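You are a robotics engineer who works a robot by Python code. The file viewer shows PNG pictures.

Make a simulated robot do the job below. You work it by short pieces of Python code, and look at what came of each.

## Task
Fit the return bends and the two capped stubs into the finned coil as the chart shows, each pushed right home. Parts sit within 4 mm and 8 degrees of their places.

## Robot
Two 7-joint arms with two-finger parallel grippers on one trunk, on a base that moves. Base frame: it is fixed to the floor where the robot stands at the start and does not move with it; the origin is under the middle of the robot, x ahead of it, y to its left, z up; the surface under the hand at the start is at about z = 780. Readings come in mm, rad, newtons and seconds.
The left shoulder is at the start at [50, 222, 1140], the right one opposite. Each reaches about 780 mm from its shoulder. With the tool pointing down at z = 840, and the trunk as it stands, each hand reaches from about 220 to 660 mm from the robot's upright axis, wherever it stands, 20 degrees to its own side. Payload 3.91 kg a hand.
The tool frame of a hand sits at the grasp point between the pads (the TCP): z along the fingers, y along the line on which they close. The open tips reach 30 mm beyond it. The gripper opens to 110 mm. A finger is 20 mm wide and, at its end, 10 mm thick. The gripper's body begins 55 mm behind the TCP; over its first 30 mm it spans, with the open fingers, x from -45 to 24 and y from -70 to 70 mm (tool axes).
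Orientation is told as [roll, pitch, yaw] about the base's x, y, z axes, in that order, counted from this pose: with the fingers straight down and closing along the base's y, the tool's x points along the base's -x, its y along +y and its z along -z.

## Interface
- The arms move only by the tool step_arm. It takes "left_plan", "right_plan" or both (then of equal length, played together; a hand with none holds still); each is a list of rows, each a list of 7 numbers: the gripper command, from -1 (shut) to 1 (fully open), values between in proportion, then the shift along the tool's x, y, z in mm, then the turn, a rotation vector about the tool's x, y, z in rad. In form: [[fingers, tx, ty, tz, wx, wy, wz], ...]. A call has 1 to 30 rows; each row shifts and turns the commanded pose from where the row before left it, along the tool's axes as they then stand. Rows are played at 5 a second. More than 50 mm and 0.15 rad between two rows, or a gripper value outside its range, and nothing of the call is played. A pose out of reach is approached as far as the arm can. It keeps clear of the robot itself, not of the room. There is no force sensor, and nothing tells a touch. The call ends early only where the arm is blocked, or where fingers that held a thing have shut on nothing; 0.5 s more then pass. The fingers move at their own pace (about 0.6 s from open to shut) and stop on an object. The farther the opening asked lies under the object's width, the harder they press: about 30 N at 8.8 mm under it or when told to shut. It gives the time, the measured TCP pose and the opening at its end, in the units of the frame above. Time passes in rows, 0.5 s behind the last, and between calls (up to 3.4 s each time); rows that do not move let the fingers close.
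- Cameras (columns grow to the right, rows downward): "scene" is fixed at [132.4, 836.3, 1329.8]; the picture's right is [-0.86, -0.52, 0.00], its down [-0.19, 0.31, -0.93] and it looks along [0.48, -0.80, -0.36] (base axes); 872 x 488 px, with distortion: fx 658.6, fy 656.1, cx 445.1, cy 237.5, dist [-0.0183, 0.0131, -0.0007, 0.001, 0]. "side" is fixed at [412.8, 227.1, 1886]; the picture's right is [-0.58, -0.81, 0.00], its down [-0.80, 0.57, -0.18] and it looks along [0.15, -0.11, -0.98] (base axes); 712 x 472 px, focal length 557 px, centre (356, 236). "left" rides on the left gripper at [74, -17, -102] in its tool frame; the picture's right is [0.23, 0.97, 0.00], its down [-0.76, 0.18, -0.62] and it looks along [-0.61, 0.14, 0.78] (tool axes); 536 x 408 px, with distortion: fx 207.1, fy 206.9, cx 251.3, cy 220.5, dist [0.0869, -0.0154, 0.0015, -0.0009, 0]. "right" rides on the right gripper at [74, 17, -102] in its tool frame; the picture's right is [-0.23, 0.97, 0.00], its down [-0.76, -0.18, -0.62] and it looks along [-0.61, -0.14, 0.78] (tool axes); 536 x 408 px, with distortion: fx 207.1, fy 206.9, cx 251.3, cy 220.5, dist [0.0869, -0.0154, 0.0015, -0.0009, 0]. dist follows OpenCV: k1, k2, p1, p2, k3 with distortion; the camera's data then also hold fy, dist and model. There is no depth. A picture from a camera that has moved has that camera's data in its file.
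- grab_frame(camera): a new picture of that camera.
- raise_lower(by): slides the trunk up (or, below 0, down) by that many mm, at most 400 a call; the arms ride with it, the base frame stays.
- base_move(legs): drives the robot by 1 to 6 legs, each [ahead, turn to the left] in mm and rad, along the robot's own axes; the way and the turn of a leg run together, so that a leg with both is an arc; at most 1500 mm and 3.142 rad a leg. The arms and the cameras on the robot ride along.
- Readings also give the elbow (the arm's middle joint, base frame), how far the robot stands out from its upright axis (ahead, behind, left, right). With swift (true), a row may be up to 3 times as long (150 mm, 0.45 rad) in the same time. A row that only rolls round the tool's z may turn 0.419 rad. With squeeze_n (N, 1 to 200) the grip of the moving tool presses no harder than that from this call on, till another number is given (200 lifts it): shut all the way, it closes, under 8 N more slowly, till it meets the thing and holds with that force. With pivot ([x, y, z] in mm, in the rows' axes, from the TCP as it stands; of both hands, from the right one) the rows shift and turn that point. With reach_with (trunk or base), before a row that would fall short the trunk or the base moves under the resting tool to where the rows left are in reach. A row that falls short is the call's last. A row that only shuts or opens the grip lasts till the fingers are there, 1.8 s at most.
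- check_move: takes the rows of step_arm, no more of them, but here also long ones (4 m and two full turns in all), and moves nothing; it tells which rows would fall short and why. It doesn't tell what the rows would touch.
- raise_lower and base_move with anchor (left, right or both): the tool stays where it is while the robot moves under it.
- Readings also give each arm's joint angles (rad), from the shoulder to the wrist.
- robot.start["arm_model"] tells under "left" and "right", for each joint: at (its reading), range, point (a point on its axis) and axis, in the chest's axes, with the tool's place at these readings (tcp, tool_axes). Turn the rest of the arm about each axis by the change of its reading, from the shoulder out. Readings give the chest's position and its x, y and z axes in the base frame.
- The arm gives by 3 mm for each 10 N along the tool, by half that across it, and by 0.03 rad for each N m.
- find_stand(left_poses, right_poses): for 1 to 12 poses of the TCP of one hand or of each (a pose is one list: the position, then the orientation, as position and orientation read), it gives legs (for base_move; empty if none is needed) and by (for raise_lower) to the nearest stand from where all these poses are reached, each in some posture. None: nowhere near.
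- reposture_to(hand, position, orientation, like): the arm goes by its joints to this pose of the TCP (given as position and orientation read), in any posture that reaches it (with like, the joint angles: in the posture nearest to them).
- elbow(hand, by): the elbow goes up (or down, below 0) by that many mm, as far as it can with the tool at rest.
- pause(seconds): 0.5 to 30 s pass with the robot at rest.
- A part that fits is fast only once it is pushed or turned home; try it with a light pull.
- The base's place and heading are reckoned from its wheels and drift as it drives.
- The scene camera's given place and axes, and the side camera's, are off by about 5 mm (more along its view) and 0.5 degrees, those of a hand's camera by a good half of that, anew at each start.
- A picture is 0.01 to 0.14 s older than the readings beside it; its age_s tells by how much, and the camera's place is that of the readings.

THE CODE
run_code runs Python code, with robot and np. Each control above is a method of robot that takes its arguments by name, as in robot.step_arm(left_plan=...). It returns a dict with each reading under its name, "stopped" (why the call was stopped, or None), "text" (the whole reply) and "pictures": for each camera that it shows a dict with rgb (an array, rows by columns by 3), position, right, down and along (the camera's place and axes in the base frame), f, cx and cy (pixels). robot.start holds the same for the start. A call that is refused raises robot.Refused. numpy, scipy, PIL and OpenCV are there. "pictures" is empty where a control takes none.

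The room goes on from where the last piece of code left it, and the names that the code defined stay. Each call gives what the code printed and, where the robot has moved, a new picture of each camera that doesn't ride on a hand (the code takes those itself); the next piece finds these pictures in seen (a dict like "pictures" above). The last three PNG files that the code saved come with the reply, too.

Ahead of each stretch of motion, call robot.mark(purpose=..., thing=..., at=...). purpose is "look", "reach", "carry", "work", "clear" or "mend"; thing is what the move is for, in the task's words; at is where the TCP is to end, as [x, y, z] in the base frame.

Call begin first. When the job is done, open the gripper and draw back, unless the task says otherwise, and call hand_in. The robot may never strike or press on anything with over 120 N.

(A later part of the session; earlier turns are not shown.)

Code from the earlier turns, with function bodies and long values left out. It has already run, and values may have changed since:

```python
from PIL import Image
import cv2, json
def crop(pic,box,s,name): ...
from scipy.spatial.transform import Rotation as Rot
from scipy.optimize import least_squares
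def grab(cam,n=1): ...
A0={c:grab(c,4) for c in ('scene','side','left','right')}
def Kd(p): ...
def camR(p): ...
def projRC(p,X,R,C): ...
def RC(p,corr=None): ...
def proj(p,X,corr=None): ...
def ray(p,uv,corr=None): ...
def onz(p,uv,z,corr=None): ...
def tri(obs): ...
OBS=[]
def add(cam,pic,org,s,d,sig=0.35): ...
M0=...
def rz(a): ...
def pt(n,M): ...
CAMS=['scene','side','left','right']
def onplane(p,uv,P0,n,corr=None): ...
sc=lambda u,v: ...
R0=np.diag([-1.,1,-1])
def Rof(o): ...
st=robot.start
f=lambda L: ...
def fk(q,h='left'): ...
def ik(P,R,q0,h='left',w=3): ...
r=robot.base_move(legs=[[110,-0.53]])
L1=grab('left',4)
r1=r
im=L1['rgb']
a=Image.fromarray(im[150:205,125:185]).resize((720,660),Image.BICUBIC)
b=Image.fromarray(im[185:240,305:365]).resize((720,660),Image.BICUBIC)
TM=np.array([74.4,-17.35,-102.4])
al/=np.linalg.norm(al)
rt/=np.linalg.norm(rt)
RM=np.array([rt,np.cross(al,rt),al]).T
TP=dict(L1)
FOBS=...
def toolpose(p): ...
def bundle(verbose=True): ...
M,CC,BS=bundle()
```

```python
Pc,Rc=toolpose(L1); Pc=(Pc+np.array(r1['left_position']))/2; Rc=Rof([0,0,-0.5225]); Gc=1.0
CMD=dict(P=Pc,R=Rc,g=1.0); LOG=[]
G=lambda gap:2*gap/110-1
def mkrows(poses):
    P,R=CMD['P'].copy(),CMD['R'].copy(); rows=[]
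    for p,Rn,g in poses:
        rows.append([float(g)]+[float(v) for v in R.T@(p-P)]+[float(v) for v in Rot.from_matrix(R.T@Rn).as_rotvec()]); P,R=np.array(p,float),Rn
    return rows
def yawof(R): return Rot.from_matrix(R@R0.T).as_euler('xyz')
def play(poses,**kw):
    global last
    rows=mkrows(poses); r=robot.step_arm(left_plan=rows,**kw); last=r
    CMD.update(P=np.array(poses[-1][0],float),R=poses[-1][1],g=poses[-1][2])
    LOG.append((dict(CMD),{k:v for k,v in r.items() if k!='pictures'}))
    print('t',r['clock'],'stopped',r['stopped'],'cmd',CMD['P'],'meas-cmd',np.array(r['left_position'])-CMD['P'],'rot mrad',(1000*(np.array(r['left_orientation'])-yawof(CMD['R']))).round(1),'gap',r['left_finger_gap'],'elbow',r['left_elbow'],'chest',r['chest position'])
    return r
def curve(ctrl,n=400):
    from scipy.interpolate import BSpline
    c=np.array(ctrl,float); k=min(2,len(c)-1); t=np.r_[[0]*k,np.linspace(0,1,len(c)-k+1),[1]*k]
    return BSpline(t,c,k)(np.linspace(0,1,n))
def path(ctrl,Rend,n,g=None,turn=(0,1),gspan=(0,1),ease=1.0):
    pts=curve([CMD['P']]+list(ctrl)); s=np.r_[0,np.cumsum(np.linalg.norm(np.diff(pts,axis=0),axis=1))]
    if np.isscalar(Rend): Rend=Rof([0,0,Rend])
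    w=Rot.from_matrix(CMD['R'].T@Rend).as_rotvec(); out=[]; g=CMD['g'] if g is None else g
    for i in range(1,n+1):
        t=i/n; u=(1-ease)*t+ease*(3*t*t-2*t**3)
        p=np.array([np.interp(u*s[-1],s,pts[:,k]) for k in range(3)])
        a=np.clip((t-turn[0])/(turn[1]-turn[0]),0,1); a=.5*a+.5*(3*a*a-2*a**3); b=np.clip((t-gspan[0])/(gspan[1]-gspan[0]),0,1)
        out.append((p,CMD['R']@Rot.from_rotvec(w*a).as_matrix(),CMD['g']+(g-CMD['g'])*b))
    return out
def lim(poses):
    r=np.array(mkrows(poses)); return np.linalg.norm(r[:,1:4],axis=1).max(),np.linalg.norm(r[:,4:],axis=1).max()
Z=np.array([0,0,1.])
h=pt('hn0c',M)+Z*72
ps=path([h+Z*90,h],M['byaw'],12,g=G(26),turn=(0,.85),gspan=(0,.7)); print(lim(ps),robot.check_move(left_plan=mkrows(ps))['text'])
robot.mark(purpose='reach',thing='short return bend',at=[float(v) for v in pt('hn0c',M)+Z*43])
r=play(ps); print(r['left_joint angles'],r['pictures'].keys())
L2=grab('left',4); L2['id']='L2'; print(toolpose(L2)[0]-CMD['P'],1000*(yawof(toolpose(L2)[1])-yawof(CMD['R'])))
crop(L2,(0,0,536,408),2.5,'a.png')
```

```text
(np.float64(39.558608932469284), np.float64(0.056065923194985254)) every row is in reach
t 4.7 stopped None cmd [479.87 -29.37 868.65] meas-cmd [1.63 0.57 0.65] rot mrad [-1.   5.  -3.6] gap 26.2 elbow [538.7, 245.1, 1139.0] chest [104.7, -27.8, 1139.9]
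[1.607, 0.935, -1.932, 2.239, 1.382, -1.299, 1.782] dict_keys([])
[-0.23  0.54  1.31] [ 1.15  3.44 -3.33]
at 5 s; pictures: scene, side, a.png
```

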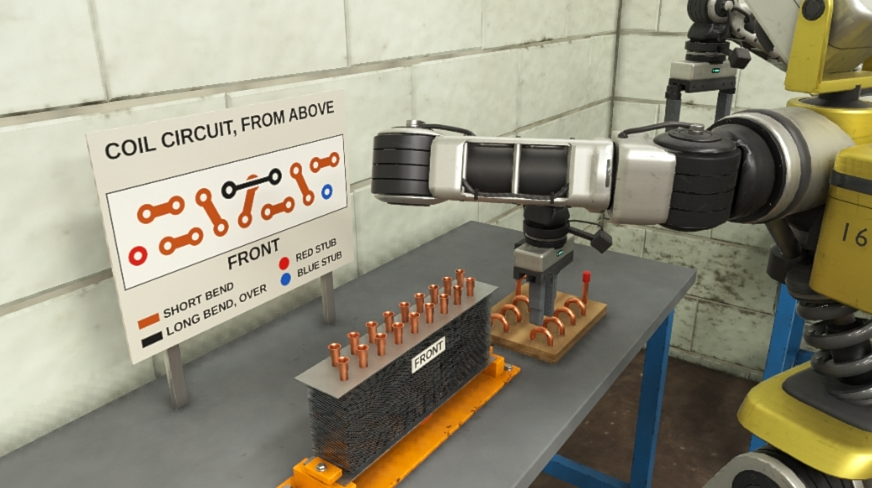

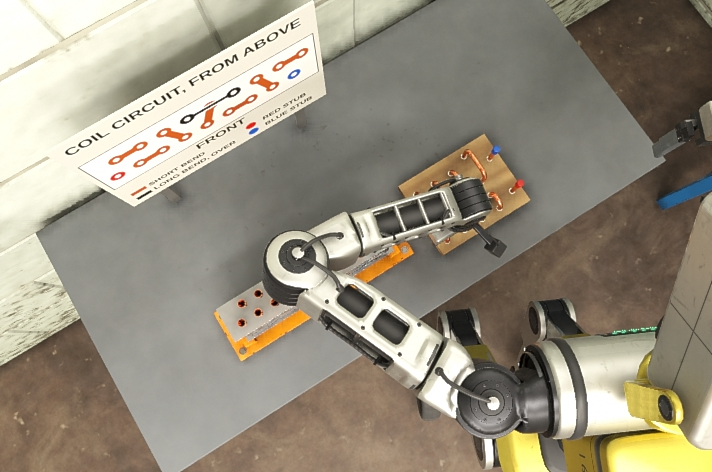

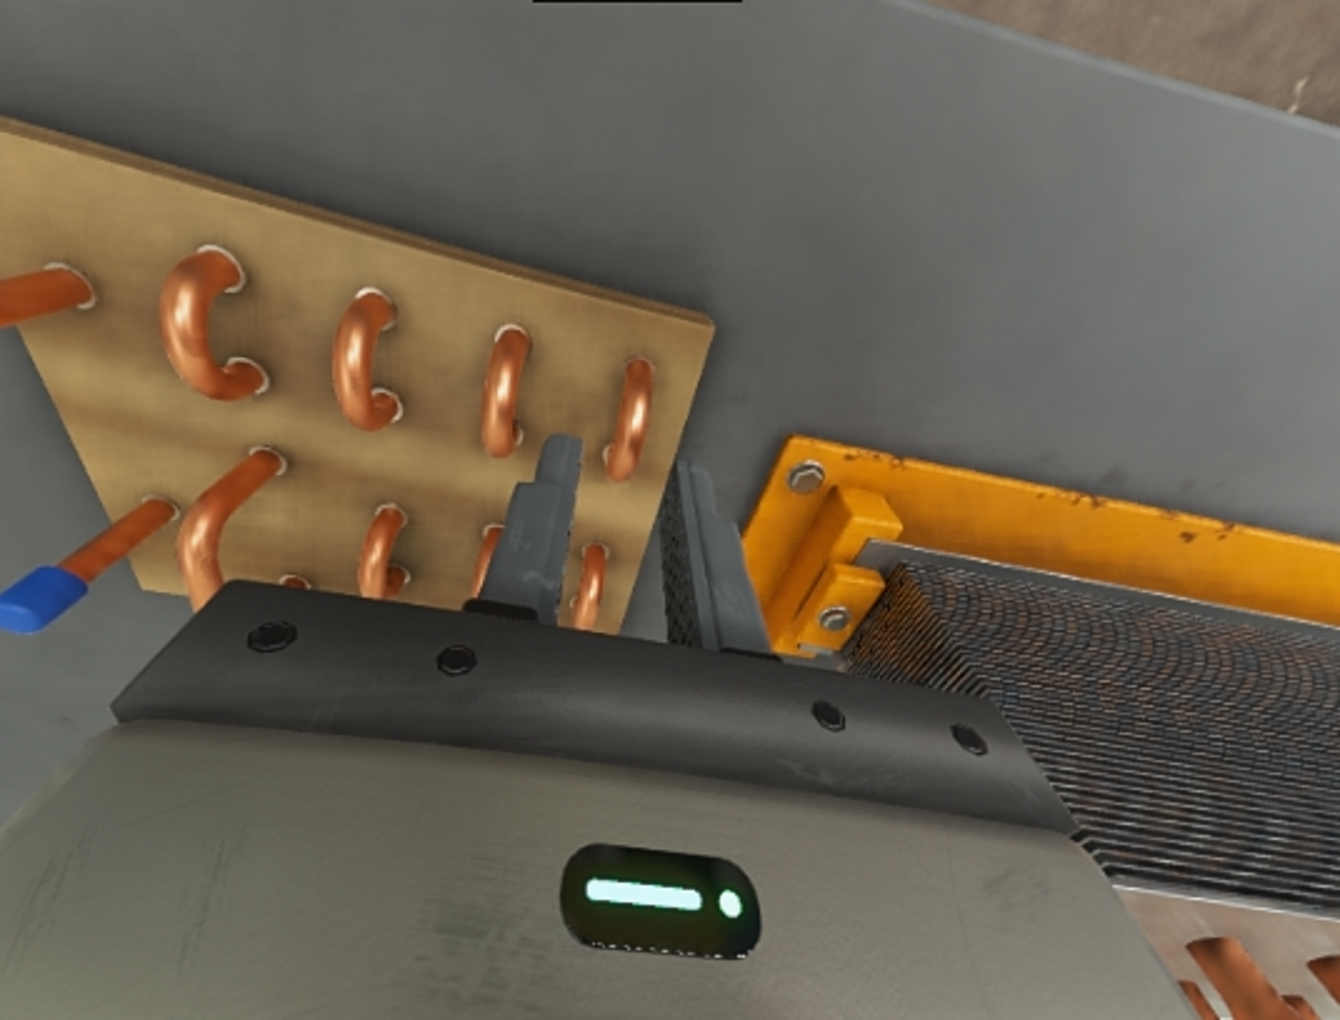

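```python
L2=grab('left',4); L2['id']='L2'; print(toolpose(L2)[0]-CMD['P'],1000*(yawof(toolpose(L2)[1])-yawof(CMD['R'])))
from PIL import ImageDraw
def circ(c,r,n=24):
    a=np.linspace(0,2*np.pi,n+1); return np.array(c)+r*np.c_[np.cos(a),np.sin(a),0*a]
def view(pic,box,s,name=None,curves=(),dots=()):
    x0,y0,x1,y1=box
    im=Image.fromarray(pic['rgb'][y0:y1,x0:x1]).resize((int((x1-x0)*s),int((y1-y0)*s)),Image.BICUBIC); d=ImageDraw.Draw(im)
    for c in curves: d.line([tuple(v) for v in (c-(x0,y0))*s],fill=(0,255,255),width=1)
    for c in dots:
        u,v=(c-(x0,y0))*s; d.ellipse([u-1.5,v-1.5,u+1.5,v+1.5],fill=(0,255,0))
    if name: im.save(name)
    return im
HN=['hn0n','hn0f','hn1n','hn1f','hn2n','hn2f','hn3n','hn3f','hn4c','hf0n','hf0f','hf1n','hf1f','hf2n','hf2f','hf3n','hf3f','hf4c']
dots=[q for n in HN for q in proj(L2,circ(pt(n,M),6.3,8),CC['left'])]+[proj(L2,pt(n,M),CC['left'])[0] for n in('cNL','cFR')]
view(L2,(170,110,310,260),8,'a.png',dots=dots)
view(L2,(0,85,175,260),7,'b.png',dots=dots)
S2=grab('scene',4)
Pt,Rt=toolpose(L2)
view(S2,(500,270,590,360),11,'c.png',dots=[proj(S2,rz(BS[2])@(Pt+Rt@[a,b,30])+[BS[0],BS[1],0],CC['scene'])[0] for a in(-10,10) for b in(-23,-13,13,23)])
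```

```text
[-0.23  0.54  1.31] [ 1.15  3.44 -3.33]
at 5 s; pictures: a.png, b.png, c.png
```

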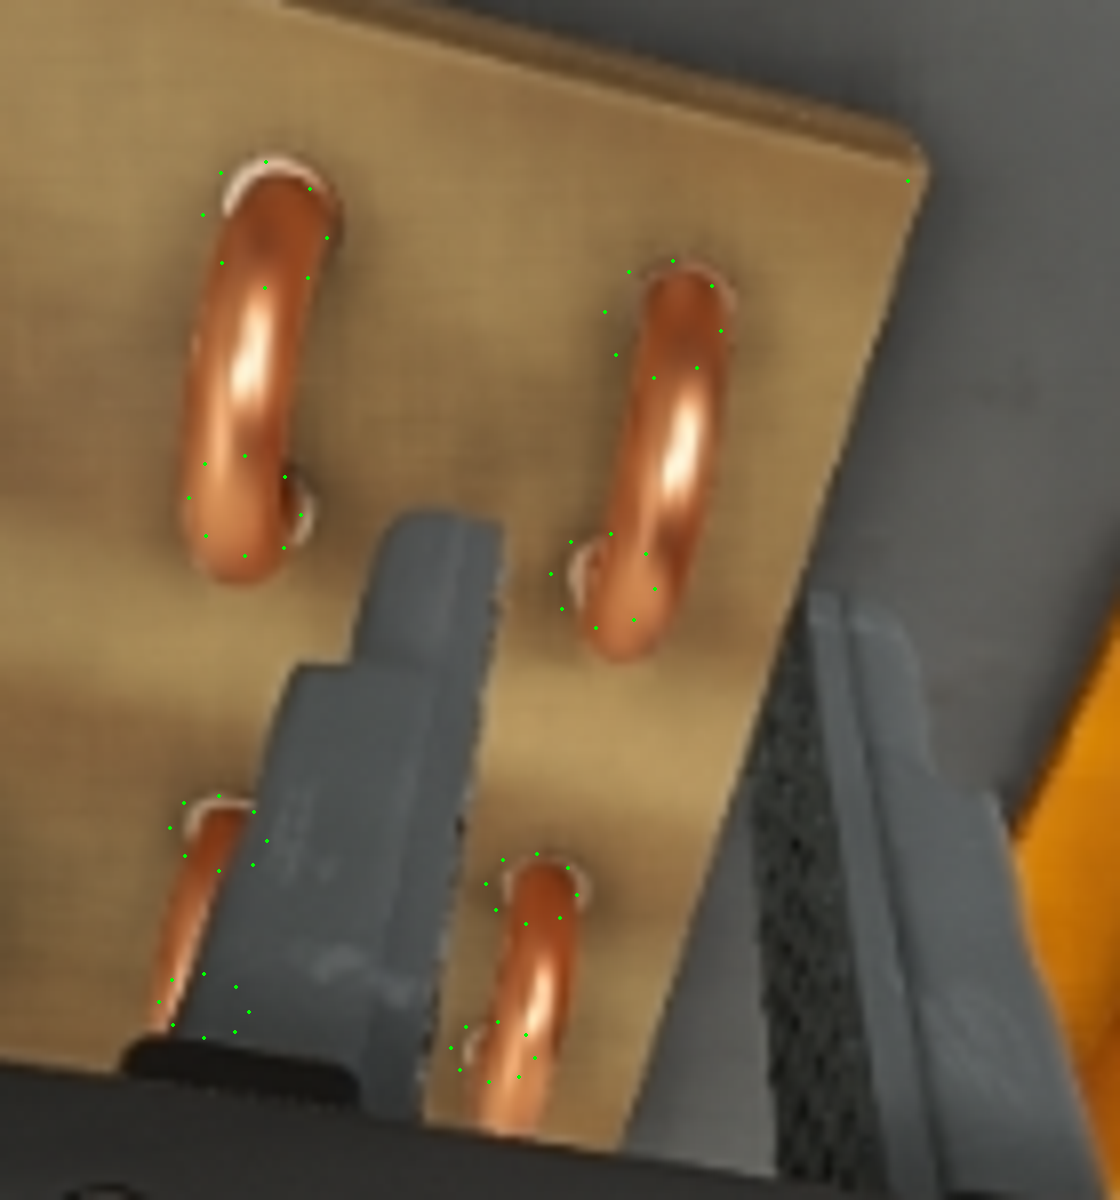

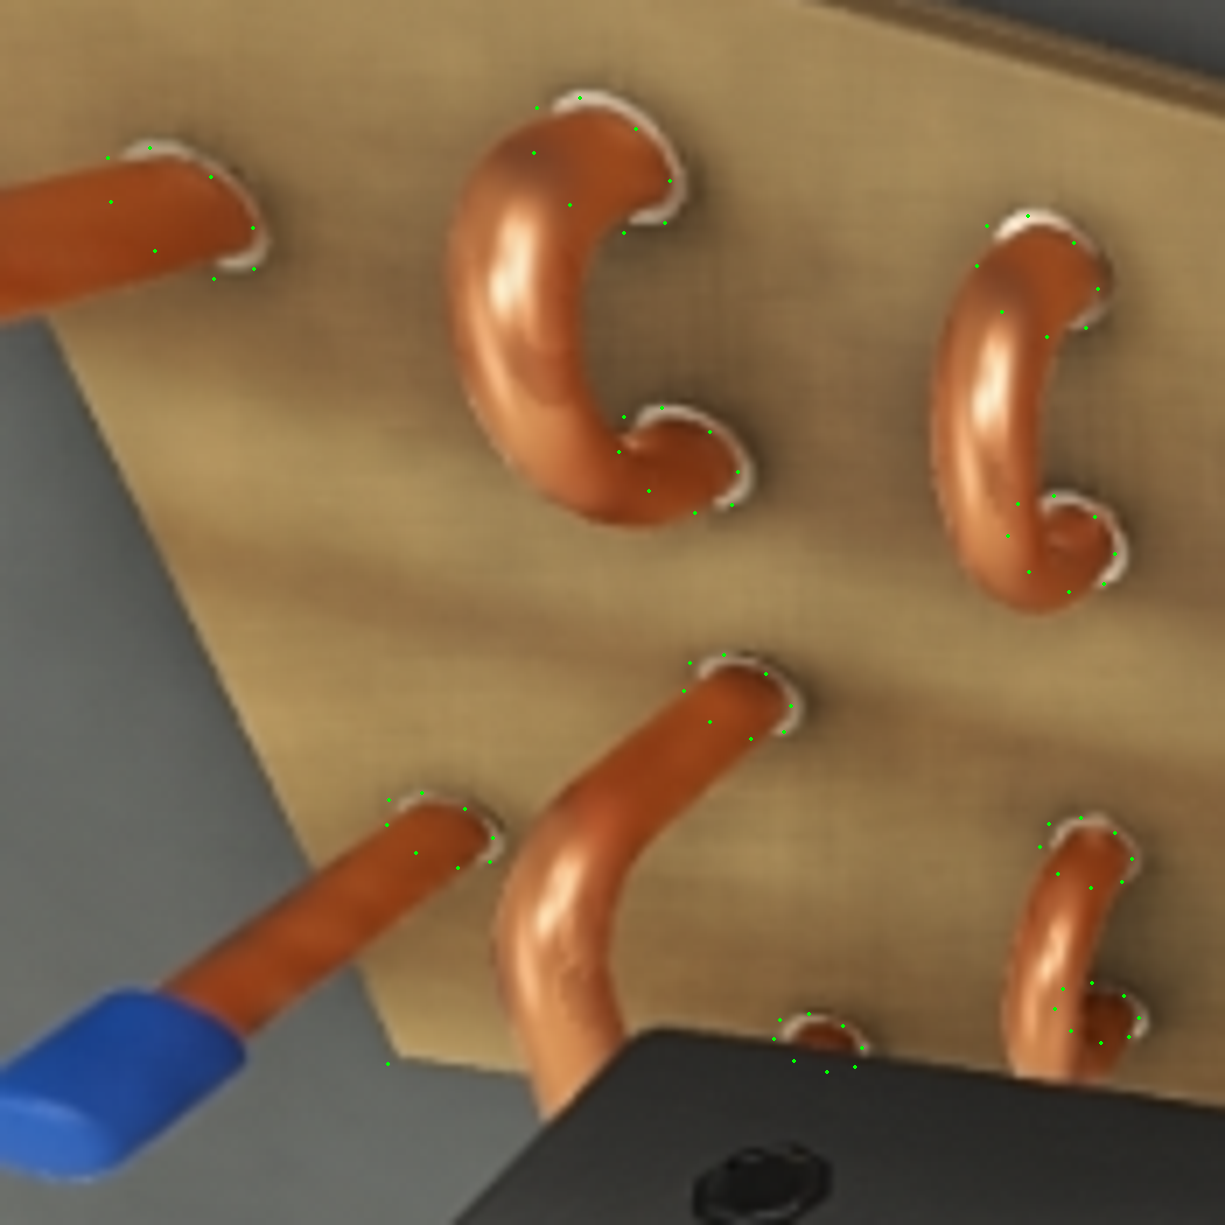

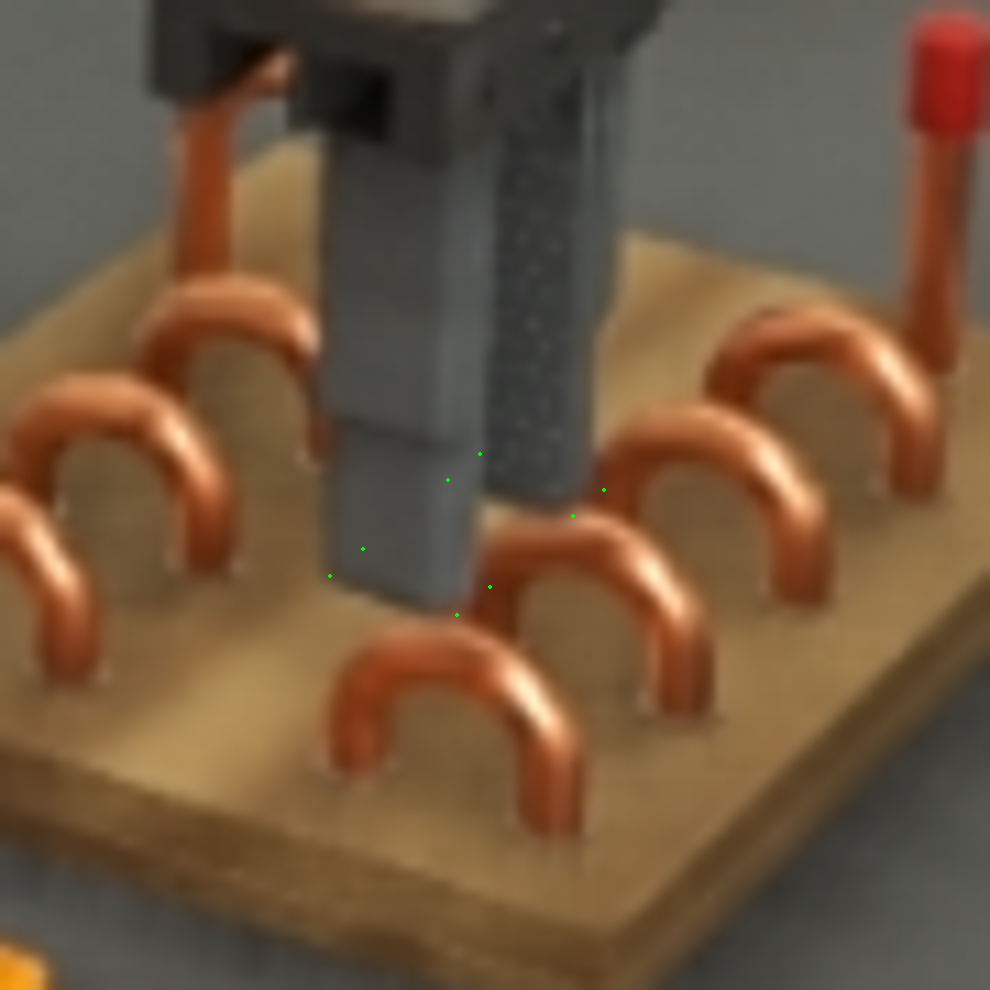

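```python
for s_,d in ((8,dict(hn0n=(19,-3),hn0f=(18,-2),hn1n=(17,-5),hn1f=(14,-3),hf0n=(15,-2),hf1n=(13,-1))),(7,dict(hn2n=(13,-6),hn2f=(11,-4),hn3n=(14,-7),hn3f=(12,-4),hn4c=(14,-7),hf3n=(10,-2),hf4c=(9,-1),hf2n=(8,-2)))):
    add('left',L2,(0,0),1,{k:proj(L2,pt(k,M),CC['left'])[0]+np.array(v)/s_ for k,v in d.items()},0.3)
add('left',L2,(170,110),8,dict(cNL=(928,172)));add('left',L2,(0,85),7,dict(cFR=(398,1057)))
FOBS+=[((10,-13.1,30),np.array([505,527])/8+(170,110)),((10,13.1,30),np.array([806,590])/8+(170,110))]
import inspect
VS=np.array([.7]*3+[.002]*3)
def bundle(verbose=True):
    keys=list(M0); ids=sorted({o[1]['id'] for o in OBS if o[0] in('left','right')}); nk=len(keys)
    groups={}
    for o in OBS: groups.setdefault(o[1]['id'],[]).append(o)
    def un(x): return dict(zip(keys,x[:nk])),{c:x[nk+6*i:nk+6*i+6] for i,c in enumerate(CAMS)},x[nk+24:nk+27],{c:x[nk+27+6*i:nk+33+6*i] for i,c in enumerate(ids)}
    def res(x):
        M,CC,B,V=un(x); r=[]; cache={}
        for g,L in groups.items():
            for o in L:
                if o[2] not in cache: cache[o[2]]=pt(o[2],M)
            X=np.array([cache[o[2]] for o in L]); cam,pic=L[0][:2]
            if g.startswith('pre'): X=X@rz(B[2]).T+[B[0],B[1],0]
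            R,C=RC(pic,CC[cam])
            if g in V: C=C+V[g][:3];R=Rot.from_rotvec(V[g][3:]).as_matrix()@R
            r+=list(((projRC(pic,X,R,C)-np.array([o[3] for o in L]))/np.array([o[4] for o in L])[:,None]).ravel())
        for X,uv in FOBS: r+=list((proj(TP,X,CC['left'])[0]-uv)/np.array([0.3,0.6]))
        for c in CAMS:
            k=1 if c in('scene','side') else .6
            r+=list(CC[c][:3]/(np.array([3,3,5])*k))+list(CC[c][3:]/(0.006*k))
        r+=list(B/[4,4,0.01])+[(M['pitch']-31.75)/0.05]
        for g in V: r+=list(V[g]/VS)
        return np.array(r)
    s=least_squares(res,np.r_[[M0[k] for k in keys],np.zeros(27+6*len(ids))],x_scale='jac')
    M,CC,B,V=un(s.x); sd=np.sqrt(np.diag(np.linalg.inv(s.jac.T@s.jac)))
    if verbose:
        print('rms',np.sqrt(np.mean(s.fun**2)))
        for i,k in enumerate(keys): print(k,round(M[k],4),round(sd[i],3),end=' | ')
        print('\nbase',B[:2],B[2])
        for c in CAMS: print(c,CC[c][:3],np.degrees(CC[c][3:]))
        for c in V: print(c,V[c][:3],np.degrees(V[c][3:]))
        print('fingers',[proj(TP,X,CC['left'])[0]-uv for X,uv in FOBS])
        for i,o in enumerate(sum(groups.values(),[])):
            if np.abs(s.fun[2*i:2*i+2]).max()>2.5: print(o[1]['id'],o[2],s.fun[2*i:2*i+2])
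    return M,CC,B,V
M,CC,BS,VV=bundle()
def truetool(pic,v):
    R,C=RC(pic,CC['left']); C=C+v[:3];R=Rot.from_rotvec(v[3:]).as_matrix()@R
    Rm,Cm=RC(TP,CC['left']); Rt=R@Rm.T; return C-Rt@Cm,Rt
Pt,Rt=truetool(L2,VV['L2']); print(Pt,Pt-CMD['P'],1000*(yawof(Rt)-yawof(CMD['R'])),'target',pt('hn0c',M)-Pt)
```

```text
rms 0.6860547443163544
cx 550.6939 0.94 | cy 233.3396 0.748 | cz 951.3322 0.68 | cyaw -0.0621 0.003 | pitch 31.7377 0.043 | pl 164.9982 0.286 | pw 32.8974 0.186 | pz -24.1594 0.278 | bx 520.6869 0.752 | by -115.1739 0.666 | bz 796.8709 0.826 | byaw -0.0624 0.003 | bw 82.1972 0.201 | bl 104.817 0.226 | s 42.1289 0.088 | rn -47.0685 0.184 | rf 32.8691 0.189 | oy -0.381 0.154 | st 59.2224 0.395 | 
base [0.77 1.55] -0.0014980751359186056
scene [-1.65  3.09 -0.65] [ 0.51 -0.02  0.13]
side [ 0.62 -3.08 -1.12] [-0.19 -0.21  0.26]
left [ 2.17 -0.56 -3.37] [ 0.22 -0.22 -0.04]
right [ 2.61  0.12 -2.09] [ 0.15  0.07 -0.08]
L1 [-0.12  0.61 -0.09] [-0.04  0.08  0.  ]
L2 [ 0.14 -0.56 -0.26] [-0.12  0.   -0.  ]
preleft [-0.21 -0.43  0.35] [0.04 0.04 0.02]
preright [0.03 0.4  0.1 ] [0.01 0.04 0.03]
fingers [array([-0.01, -0.7 ]), array([-0.16,  0.45]), array([0.15, 0.17]), array([-0.06,  0.87]), array([ 1.05, -0.08]), array([-0.89, -0.37])]
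preleft cNL [-2.54  0.86]
preleft tred [-1.2   2.77]
[479.77 -29.62 869.68] [-0.1  -0.25  1.03] [-0.93  3.35 -3.4 ] target [ -0.83   1.1  -72.81]
at 5 s; pictures: none, as the robot has not moved
```

```python
def line(P,n,R=None,g=None,ease=1.0): return path([P],CMD['R'] if R is None else R,n,g=g,ease=ease)
def hold(ps,g,n=1):
    p,R,_=ps[-1] if ps else (CMD['P'],CMD['R'],0); return ps+[(p,R,g)]*n
tg=CMD['P']+pt('hn0c',M)-Pt+Z*43
r=play(hold(line(tg,4),-1))
L3=grab('left',4); L3['id']='L3'; S3=grab('scene',4)
print(toolpose(L3)[0]-CMD['P'],1000*(yawof(toolpose(L3)[1])-yawof(CMD['R'])))
view(L3,(170,110,310,260),7,'a.png',dots=[q for n in HN for q in proj(L3,circ(pt(n,M),6.3,8),CC['left'])])
view(S3,(500,270,590,360),9,'b.png')
```

```text
t 6.3 stopped None cmd [479.04 -28.27 838.85] meas-cmd [ 0.96 -0.13  0.95] rot mrad [ 1.   5.  -3.6] gap 8.5 elbow [540.5, 234.3, 1129.8] chest [104.7, -27.8, 1139.9]
[0.4  0.91 2.44] [ 1.06  4.43 -3.67]
at 6 s; pictures: scene, side, a.png, b.png
```

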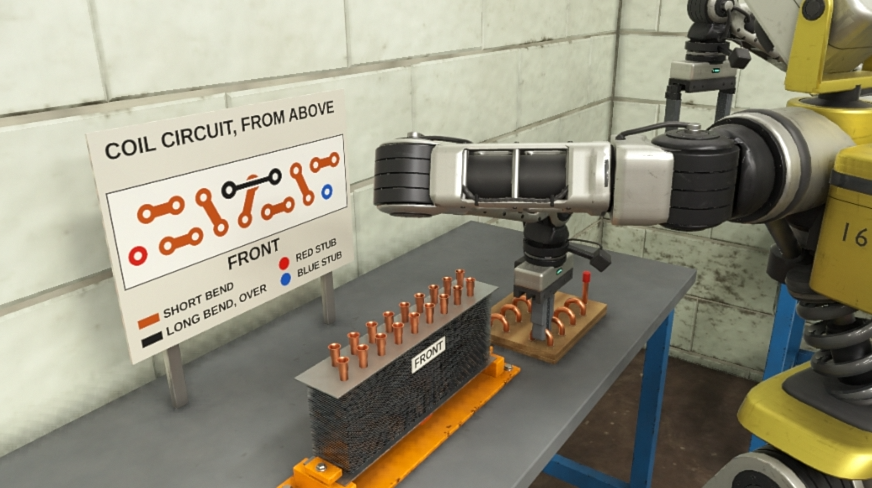

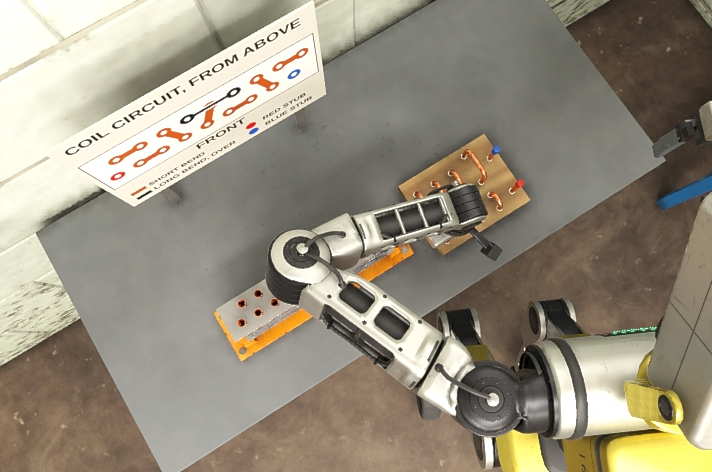

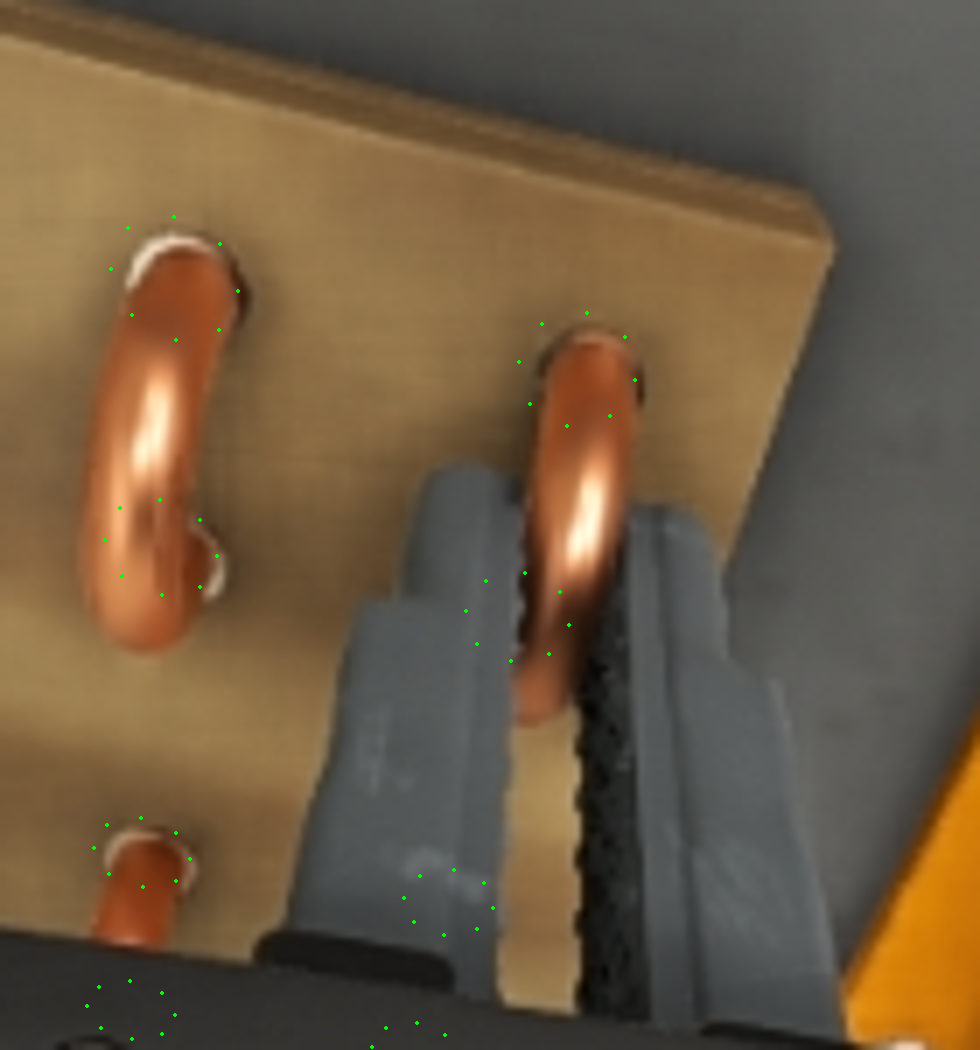

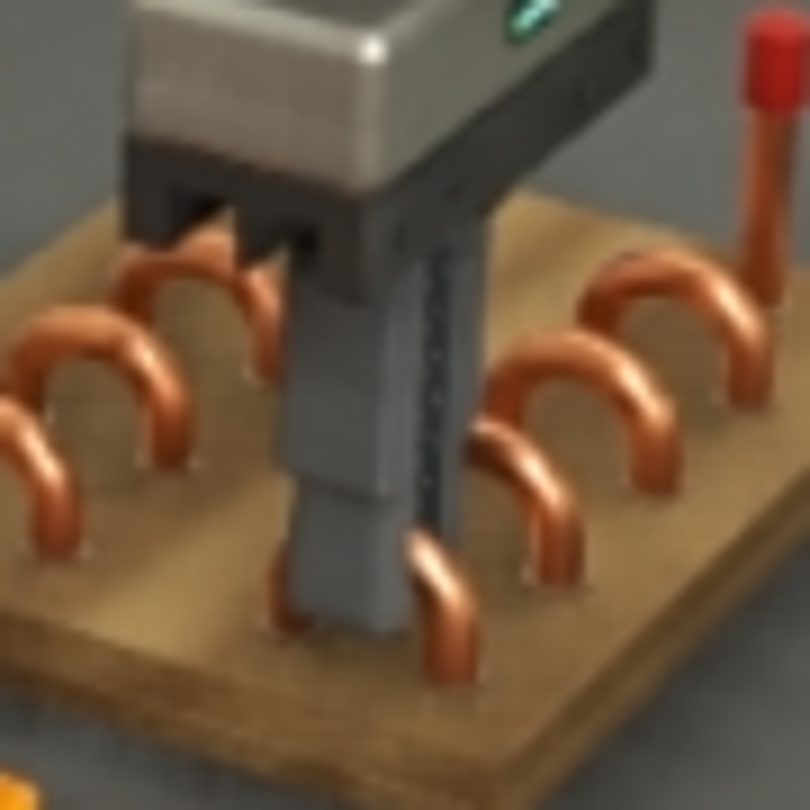

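```python
L3['cmd']=dict(CMD)
def place_pose(a,b):
    A,B=pt(a,M),pt(b,M); d=B-A   # a = leg on the camera's side
    return (A+B)/2,np.arctan2(d[1],d[0])
def carry(c,yaw,n,top):
    s=CMD['P']
    return path([s+Z*40,np.r_[s[:2],top-90],np.r_[s[:2]+.12*(c-s)[:2],top+5],np.r_[c[:2],top+5],c],yaw,n,turn=(.2,.92))
c,yw=place_pose('B0','B1'); ps=carry(c+Z*68,yw,20,1045)
print(lim(ps),robot.check_move(left_plan=mkrows(ps))['text']); print(np.array([p[0] for p in ps]).round())
assert lim(ps)[0]<50 and lim(ps)[1]<.15
robot.mark(purpose='carry',thing='short return bend',at=[float(v) for v in c+Z*42])
r=play(ps); print(r['left_joint angles'])
```

```text
(np.float64(40.527557265967225), np.float64(0.136054342281858)) every row is in reach
[[ 479.  -28.  843.]
 [ 479.  -28.  854.]
 [ 479.  -28.  872.]
 [ 479.  -28.  895.]
 [ 479.  -28.  924.]
 [ 480.  -23.  956.]
 [ 483.  -12.  989.]
 [ 488.    8. 1020.]
 [ 497.   43. 1036.]
 [ 507.   82. 1044.]
 [ 517.  121. 1048.]
 [ 526.  159. 1050.]
 [ 536.  196. 1050.]
 [ 544.  231. 1049.]
 [ 552.  262. 1047.]
 [ 559.  290. 1043.]
 [ 565.  312. 1038.]
 [ 569.  328. 1031.]
 [ 571.  335. 1023.]
 [ 571.  335. 1019.]]
t 10.8 stopped None cmd [ 570.81  335.43 1019.33] meas-cmd [-1.91  0.77  1.37] rot mrad [ 1.  -2.   2.9] gap 8.5 elbow [305.4, 432.9, 1148.4] chest [104.9, -27.1, 1143.0]
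[1.559, 2.002, -1.333, 1.897, 1.651, -1.782, -1.203]
at 11 s; pictures: scene, side
```

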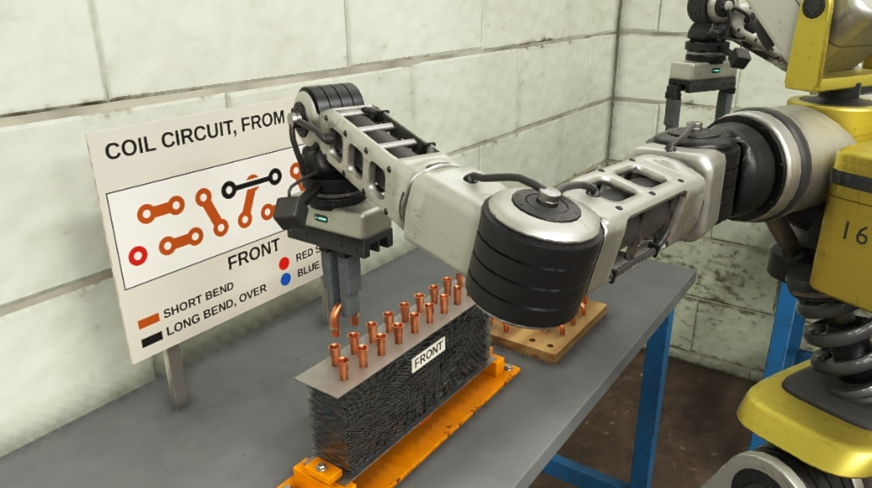

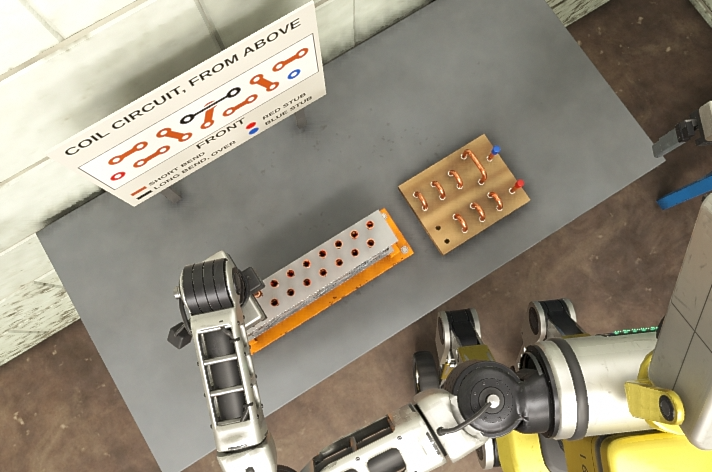

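```python
def snap(i):
    p=grab('left',4); p['id']=i; p['cmd']=dict(CMD); print('cam-cmd',toolpose(p)[0]-CMD['P'],1000*(yawof(toolpose(p)[1])-yawof(CMD['R']))); return p
L4=snap('L4'); S4=grab('scene',4)
MN=[f'{a}{i}' for a in 'FB' for i in range(9)]
view(L4,(0,0,536,408),2,'a.png')
view(L4,(160,110,310,260),8,'b.png',dots=[q for n in MN for q in proj(L4,circ(pt(n,M),7.5,8),CC['left'])])
view(S4,(300,290,400,390),10,'c.png')
```

```text
cam-cmd [-2.91 -0.67  2.26] [ 1.48 -2.3   3.53]
at 11 s; pictures: a.png, b.png, c.png
```

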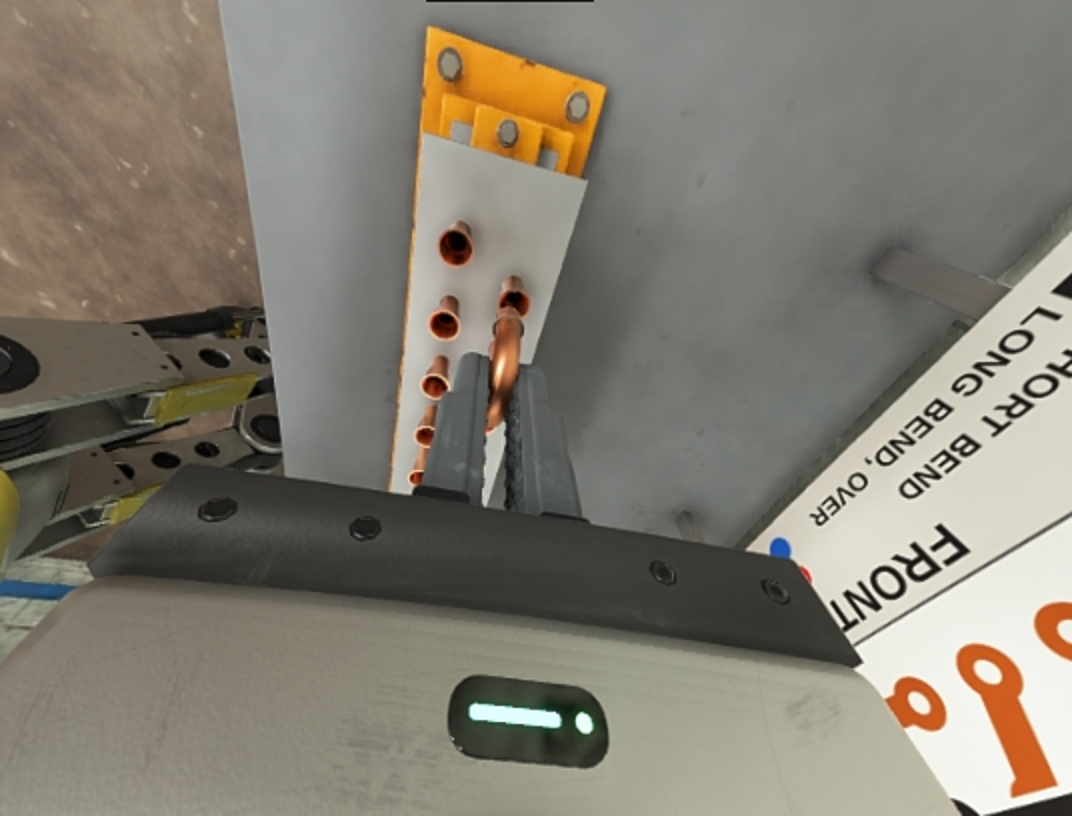

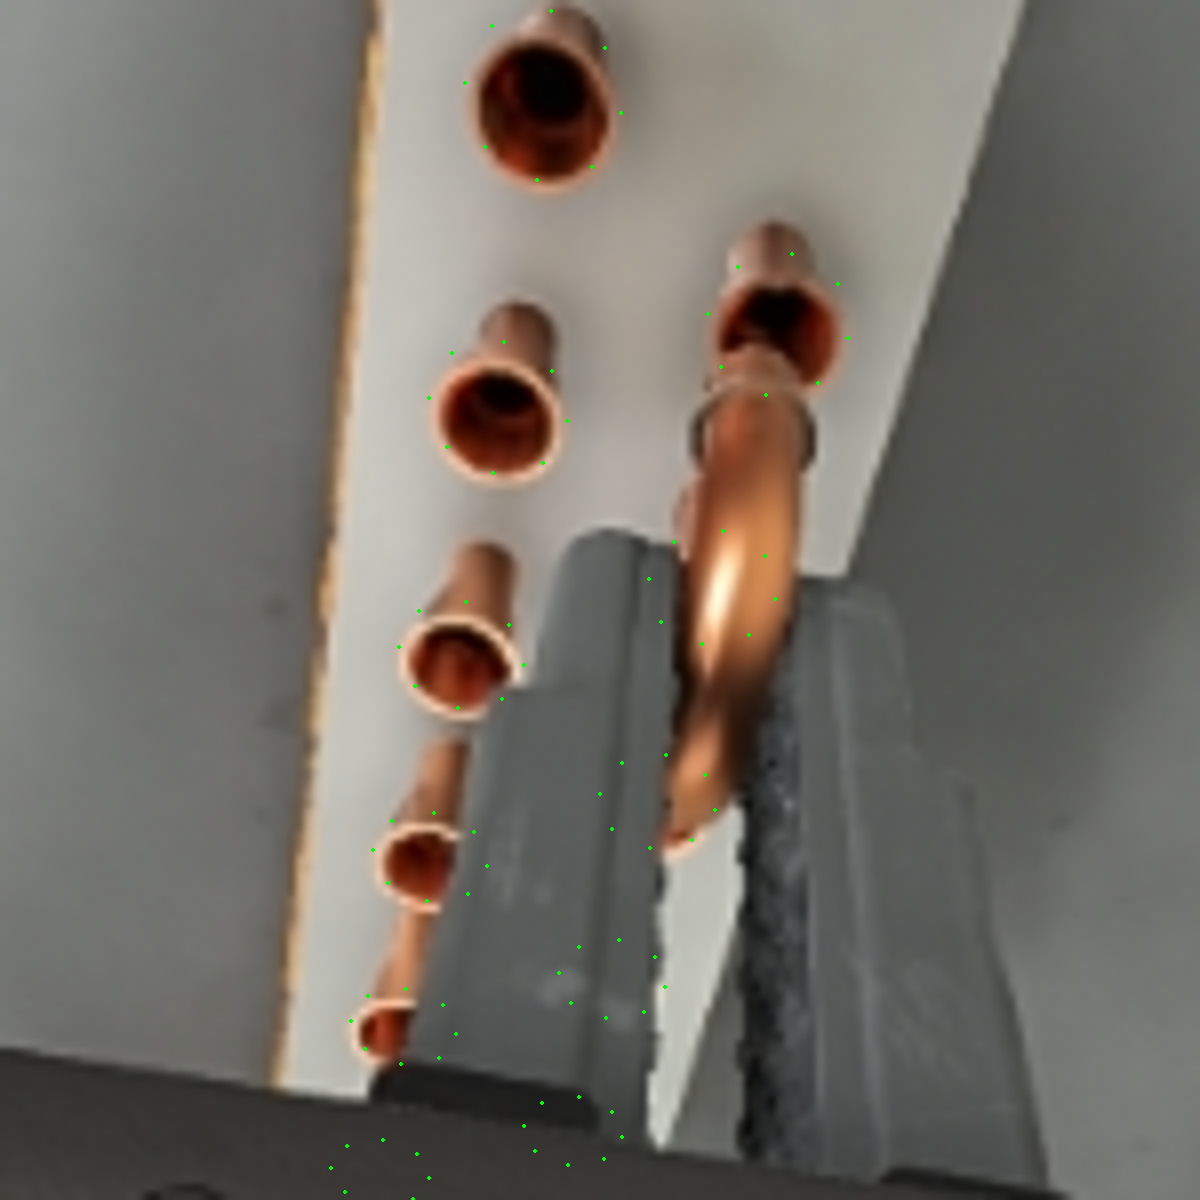

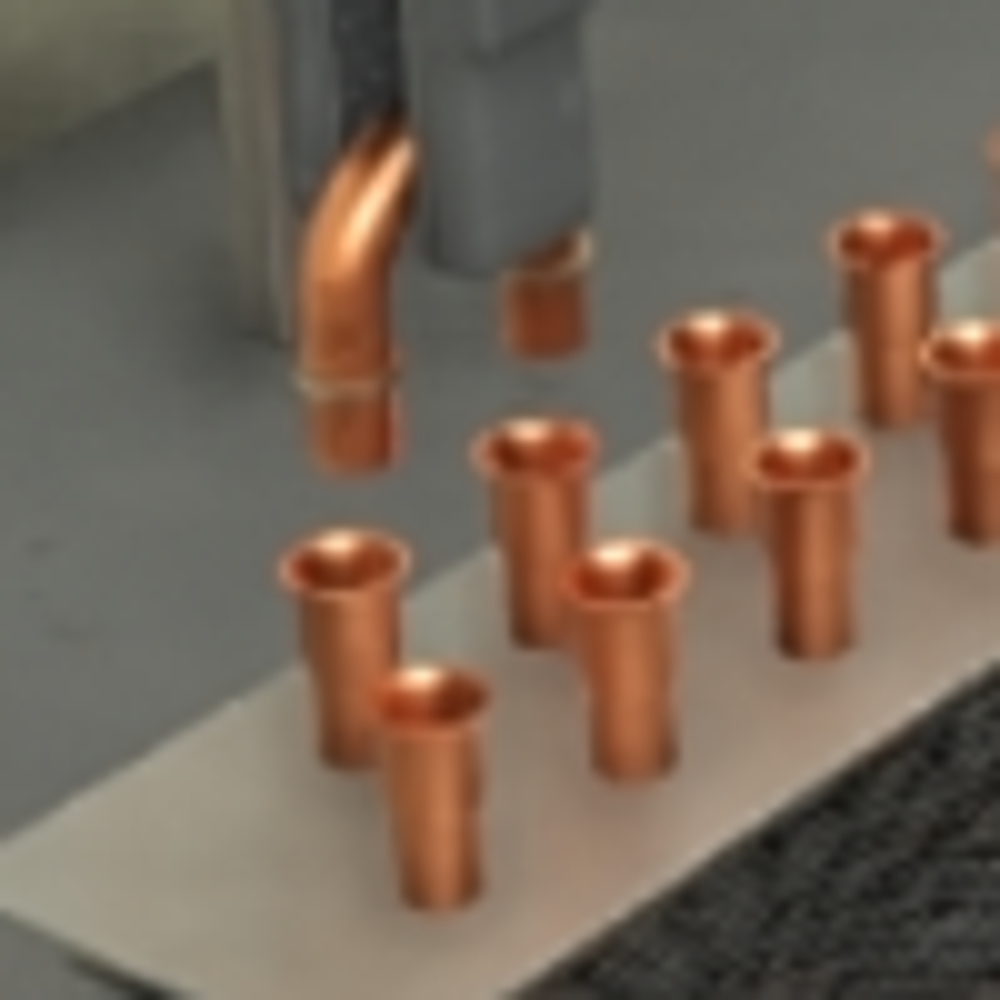

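```python
from scipy.ndimage import map_coordinates, gaussian_filter
MASK=np.zeros((408,536),np.uint8)
cv2.fillPoly(MASK,[np.array([(244,151),(264,151),(264,180),(274,183),(284,207),(294,256),(402,277),(535,407),(0,407),(0,300),(90,229),(204,240),(219,194),(226,192),(230,175),(244,174)])],1)
def W2S(X): return np.atleast_2d(X)@rz(BS[2]).T+[BS[0],BS[1],0]
def campose(P,R):
    Rm,Cm=RC(TP,CC['left']); return R@Rm,P+R@Cm
def hp(pic,X,P,R): return projRC(pic,X,*campose(P,R))
def fitmouths(pic,names,rin=6.3,extra=(),verbose=True,prior=None):
    g=gaussian_filter(pic['rgb'][:,:,1].astype(float),0.5)
    Pa,Ra=toolpose(pic); P0=(Pa+np.array(last['left_position']))/2 if prior is None else prior; Rp=Ra
    a=np.linspace(0,2*np.pi,24,endpoint=False); U=np.c_[np.cos(a),np.sin(a),0*a]
    names=[n for n in names if np.linalg.norm((pt(n,M)-P0)[:2])<125]
    Cn=np.repeat([pt(n,M) for n in names],24,0); Un=np.tile(U,(len(names),1)); ID=np.repeat(np.arange(len(names)),24)
    samp=lambda uv,im=g,o=1:map_coordinates(im,[uv[:,1]-.5,uv[:,0]-.5],order=o,mode='nearest')
    def ok(uv): return (samp(uv,MASK,0)==0)&(uv[:,0]>3)&(uv[:,0]<532)&(uv[:,1]>3)
    best=(-1e9,None)
    for dx in np.arange(-4,4.1,.5):
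        for dy in np.arange(-4,4.1,.5):
            P=P0+[dx,dy,0]; u1=hp(pic,Cn+Un*(rin+.6),P,Rp);u0=hp(pic,Cn+Un*(rin-.9),P,Rp)
            sc_=np.sum(np.clip(samp(u1)-samp(u0),-60,60)*ok(u1))
            if sc_>best[0]: best=(sc_,np.r_[dx,dy,0,0,0,0])
    x=np.r_[best[1],rin]; pose=lambda x:(P0+x[:3],Rot.from_rotvec(x[3:6]).as_matrix()@Rp)
    for it,w in enumerate((1.6,1.2,1.0)):
        ts=np.arange(-w,w+.01,.05); P,R=pose(x)
        gr=np.array([samp(hp(pic,Cn+Un*(x[6]+t+.4),P,R))-samp(hp(pic,Cn+Un*(x[6]+t-.4),P,R)) for t in ts])
        k=gr.argmax(0); uv=hp(pic,Cn+Un*(x[6]+ts[k])[:,None],P,R); good=(gr.max(0)>18)&(k>0)&(k<len(ts)-1)&ok(uv)
        tn=hp(pic,Cn+Un*(x[6]+ts[k])[:,None]+np.cross(Z,Un)*.1,P,R)-uv; nn=np.c_[-tn[:,1],tn[:,0]];nn/=np.linalg.norm(nn,axis=1)[:,None]
        def res(x):
            P,R=pose(x); e=((hp(pic,Cn+Un*x[6],P,R)-uv)*nn).sum(1)[good]/.45
            e=np.sign(e)*np.sqrt(np.log1p(e*e))
            ex=[(hp(pic,pt(n,M) if isinstance(n,str) else n,P,R)[0]-u)/.4 for n,u in extra]
            return np.r_[e,x[:3]/[1.2,1.2,.8],x[3:6]/.002,(x[6]-rin)/.1,np.ravel(ex)]
        s=least_squares(res,x,x_scale='jac'); x=s.x
    P,R=pose(x)
    if verbose: print('fit',{n:int(good[ID==i].sum()) for i,n in enumerate(names)},'rms',round(np.sqrt(np.mean(s.fun**2)),2),'rin',round(x[6],2),'true-cmd',P-pic['cmd']['P'],1000*(yawof(R)-yawof(pic['cmd']['R'])),'true-read',x[:3])
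    return P,R
Pt,Rt=fitmouths(L4,MN)
for n,u in dict(F0=(544,112),F1=(498,420),F2=(461,666),B0=(776,339)).items(): print(n,hp(L4,pt(n,M),Pt,Rt)[0]-(np.array(u)/8+(160,110)))
sp=lambda X:proj(S4,W2S(X),CC['scene'])
for n,u in dict(B0=(345,566),B1=(535,451),F0=(430,697),F1=(627,575),B2=(717,342),F2=(808,460)).items(): print(n,sp(pt(n,M))[0]-(np.array(u)/10+(300,290)))
def tri2(uh,us,P,R,pic):
    s=least_squares(lambda X:np.r_[hp(pic,X,P,R)[0]-uh,sp(X)[0]-us],P-Z*45); return s.x,s.fun
X,e=tri2(np.array([753,438])/8+(160,110),np.array([349,376])/10+(300,290),Pt,Rt,L4); print('ring',X-pt('B0',M),e,'in tool',(X-Pt)@Rt)
def legs(P,R,zr,x0=0,y0=0,h=15.875):
    return [P+circ([x0+sg*h,y0,zr+dz],rr,12)@R.T for sg in(1,-1) for dz,rr in((0,5.9),(10,4.76))]
zr=((X-Pt)@Rt)[2]
view(L4,(200,105,290,225),9,'a.png',dots=[q for n in MN for q in hp(L4,circ(pt(n,M),6.4,12),Pt,Rt)]+[q for c in legs(Pt,Rt,zr) for q in hp(L4,c,Pt,Rt)])
view(S4,(315,295,385,365),12,'b.png',dots=[q for n in MN for q in sp(circ(pt(n,M),7,12))]+[q for c in legs(Pt,Rt,zr) for q in sp(c)])
```

```text
fit {'F0': 24, 'F1': 24, 'F2': 17, 'F3': 9, 'F4': 0, 'B0': 10, 'B1': 0, 'B2': 0, 'B3': 0, 'B4': 0} rms 0.61 rin 6.04 true-cmd [-2.95  0.6   1.52] [ 1.2  -2.3   2.89] true-read [-0.53  0.55 -0.3 ]
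F0 [-0.25  0.36]
F1 [-0.08  0.44]
F2 [-0.03  0.28]
B0 [0.12 0.22]
B0 [ 0.03 -0.3 ]
B1 [ 0.21 -0.26]
F0 [-0.13  0.13]
F1 [-0.23  0.  ]
B2 [ 0.01 -0.13]
F2 [ 0.03 -0.05]
ring [-2.57 -0.44 24.41] [ 0.16 -0.14  0.29 -0.11] in tool [14.97  0.43 45.07]
at 11 s; pictures: a.png, b.png
```

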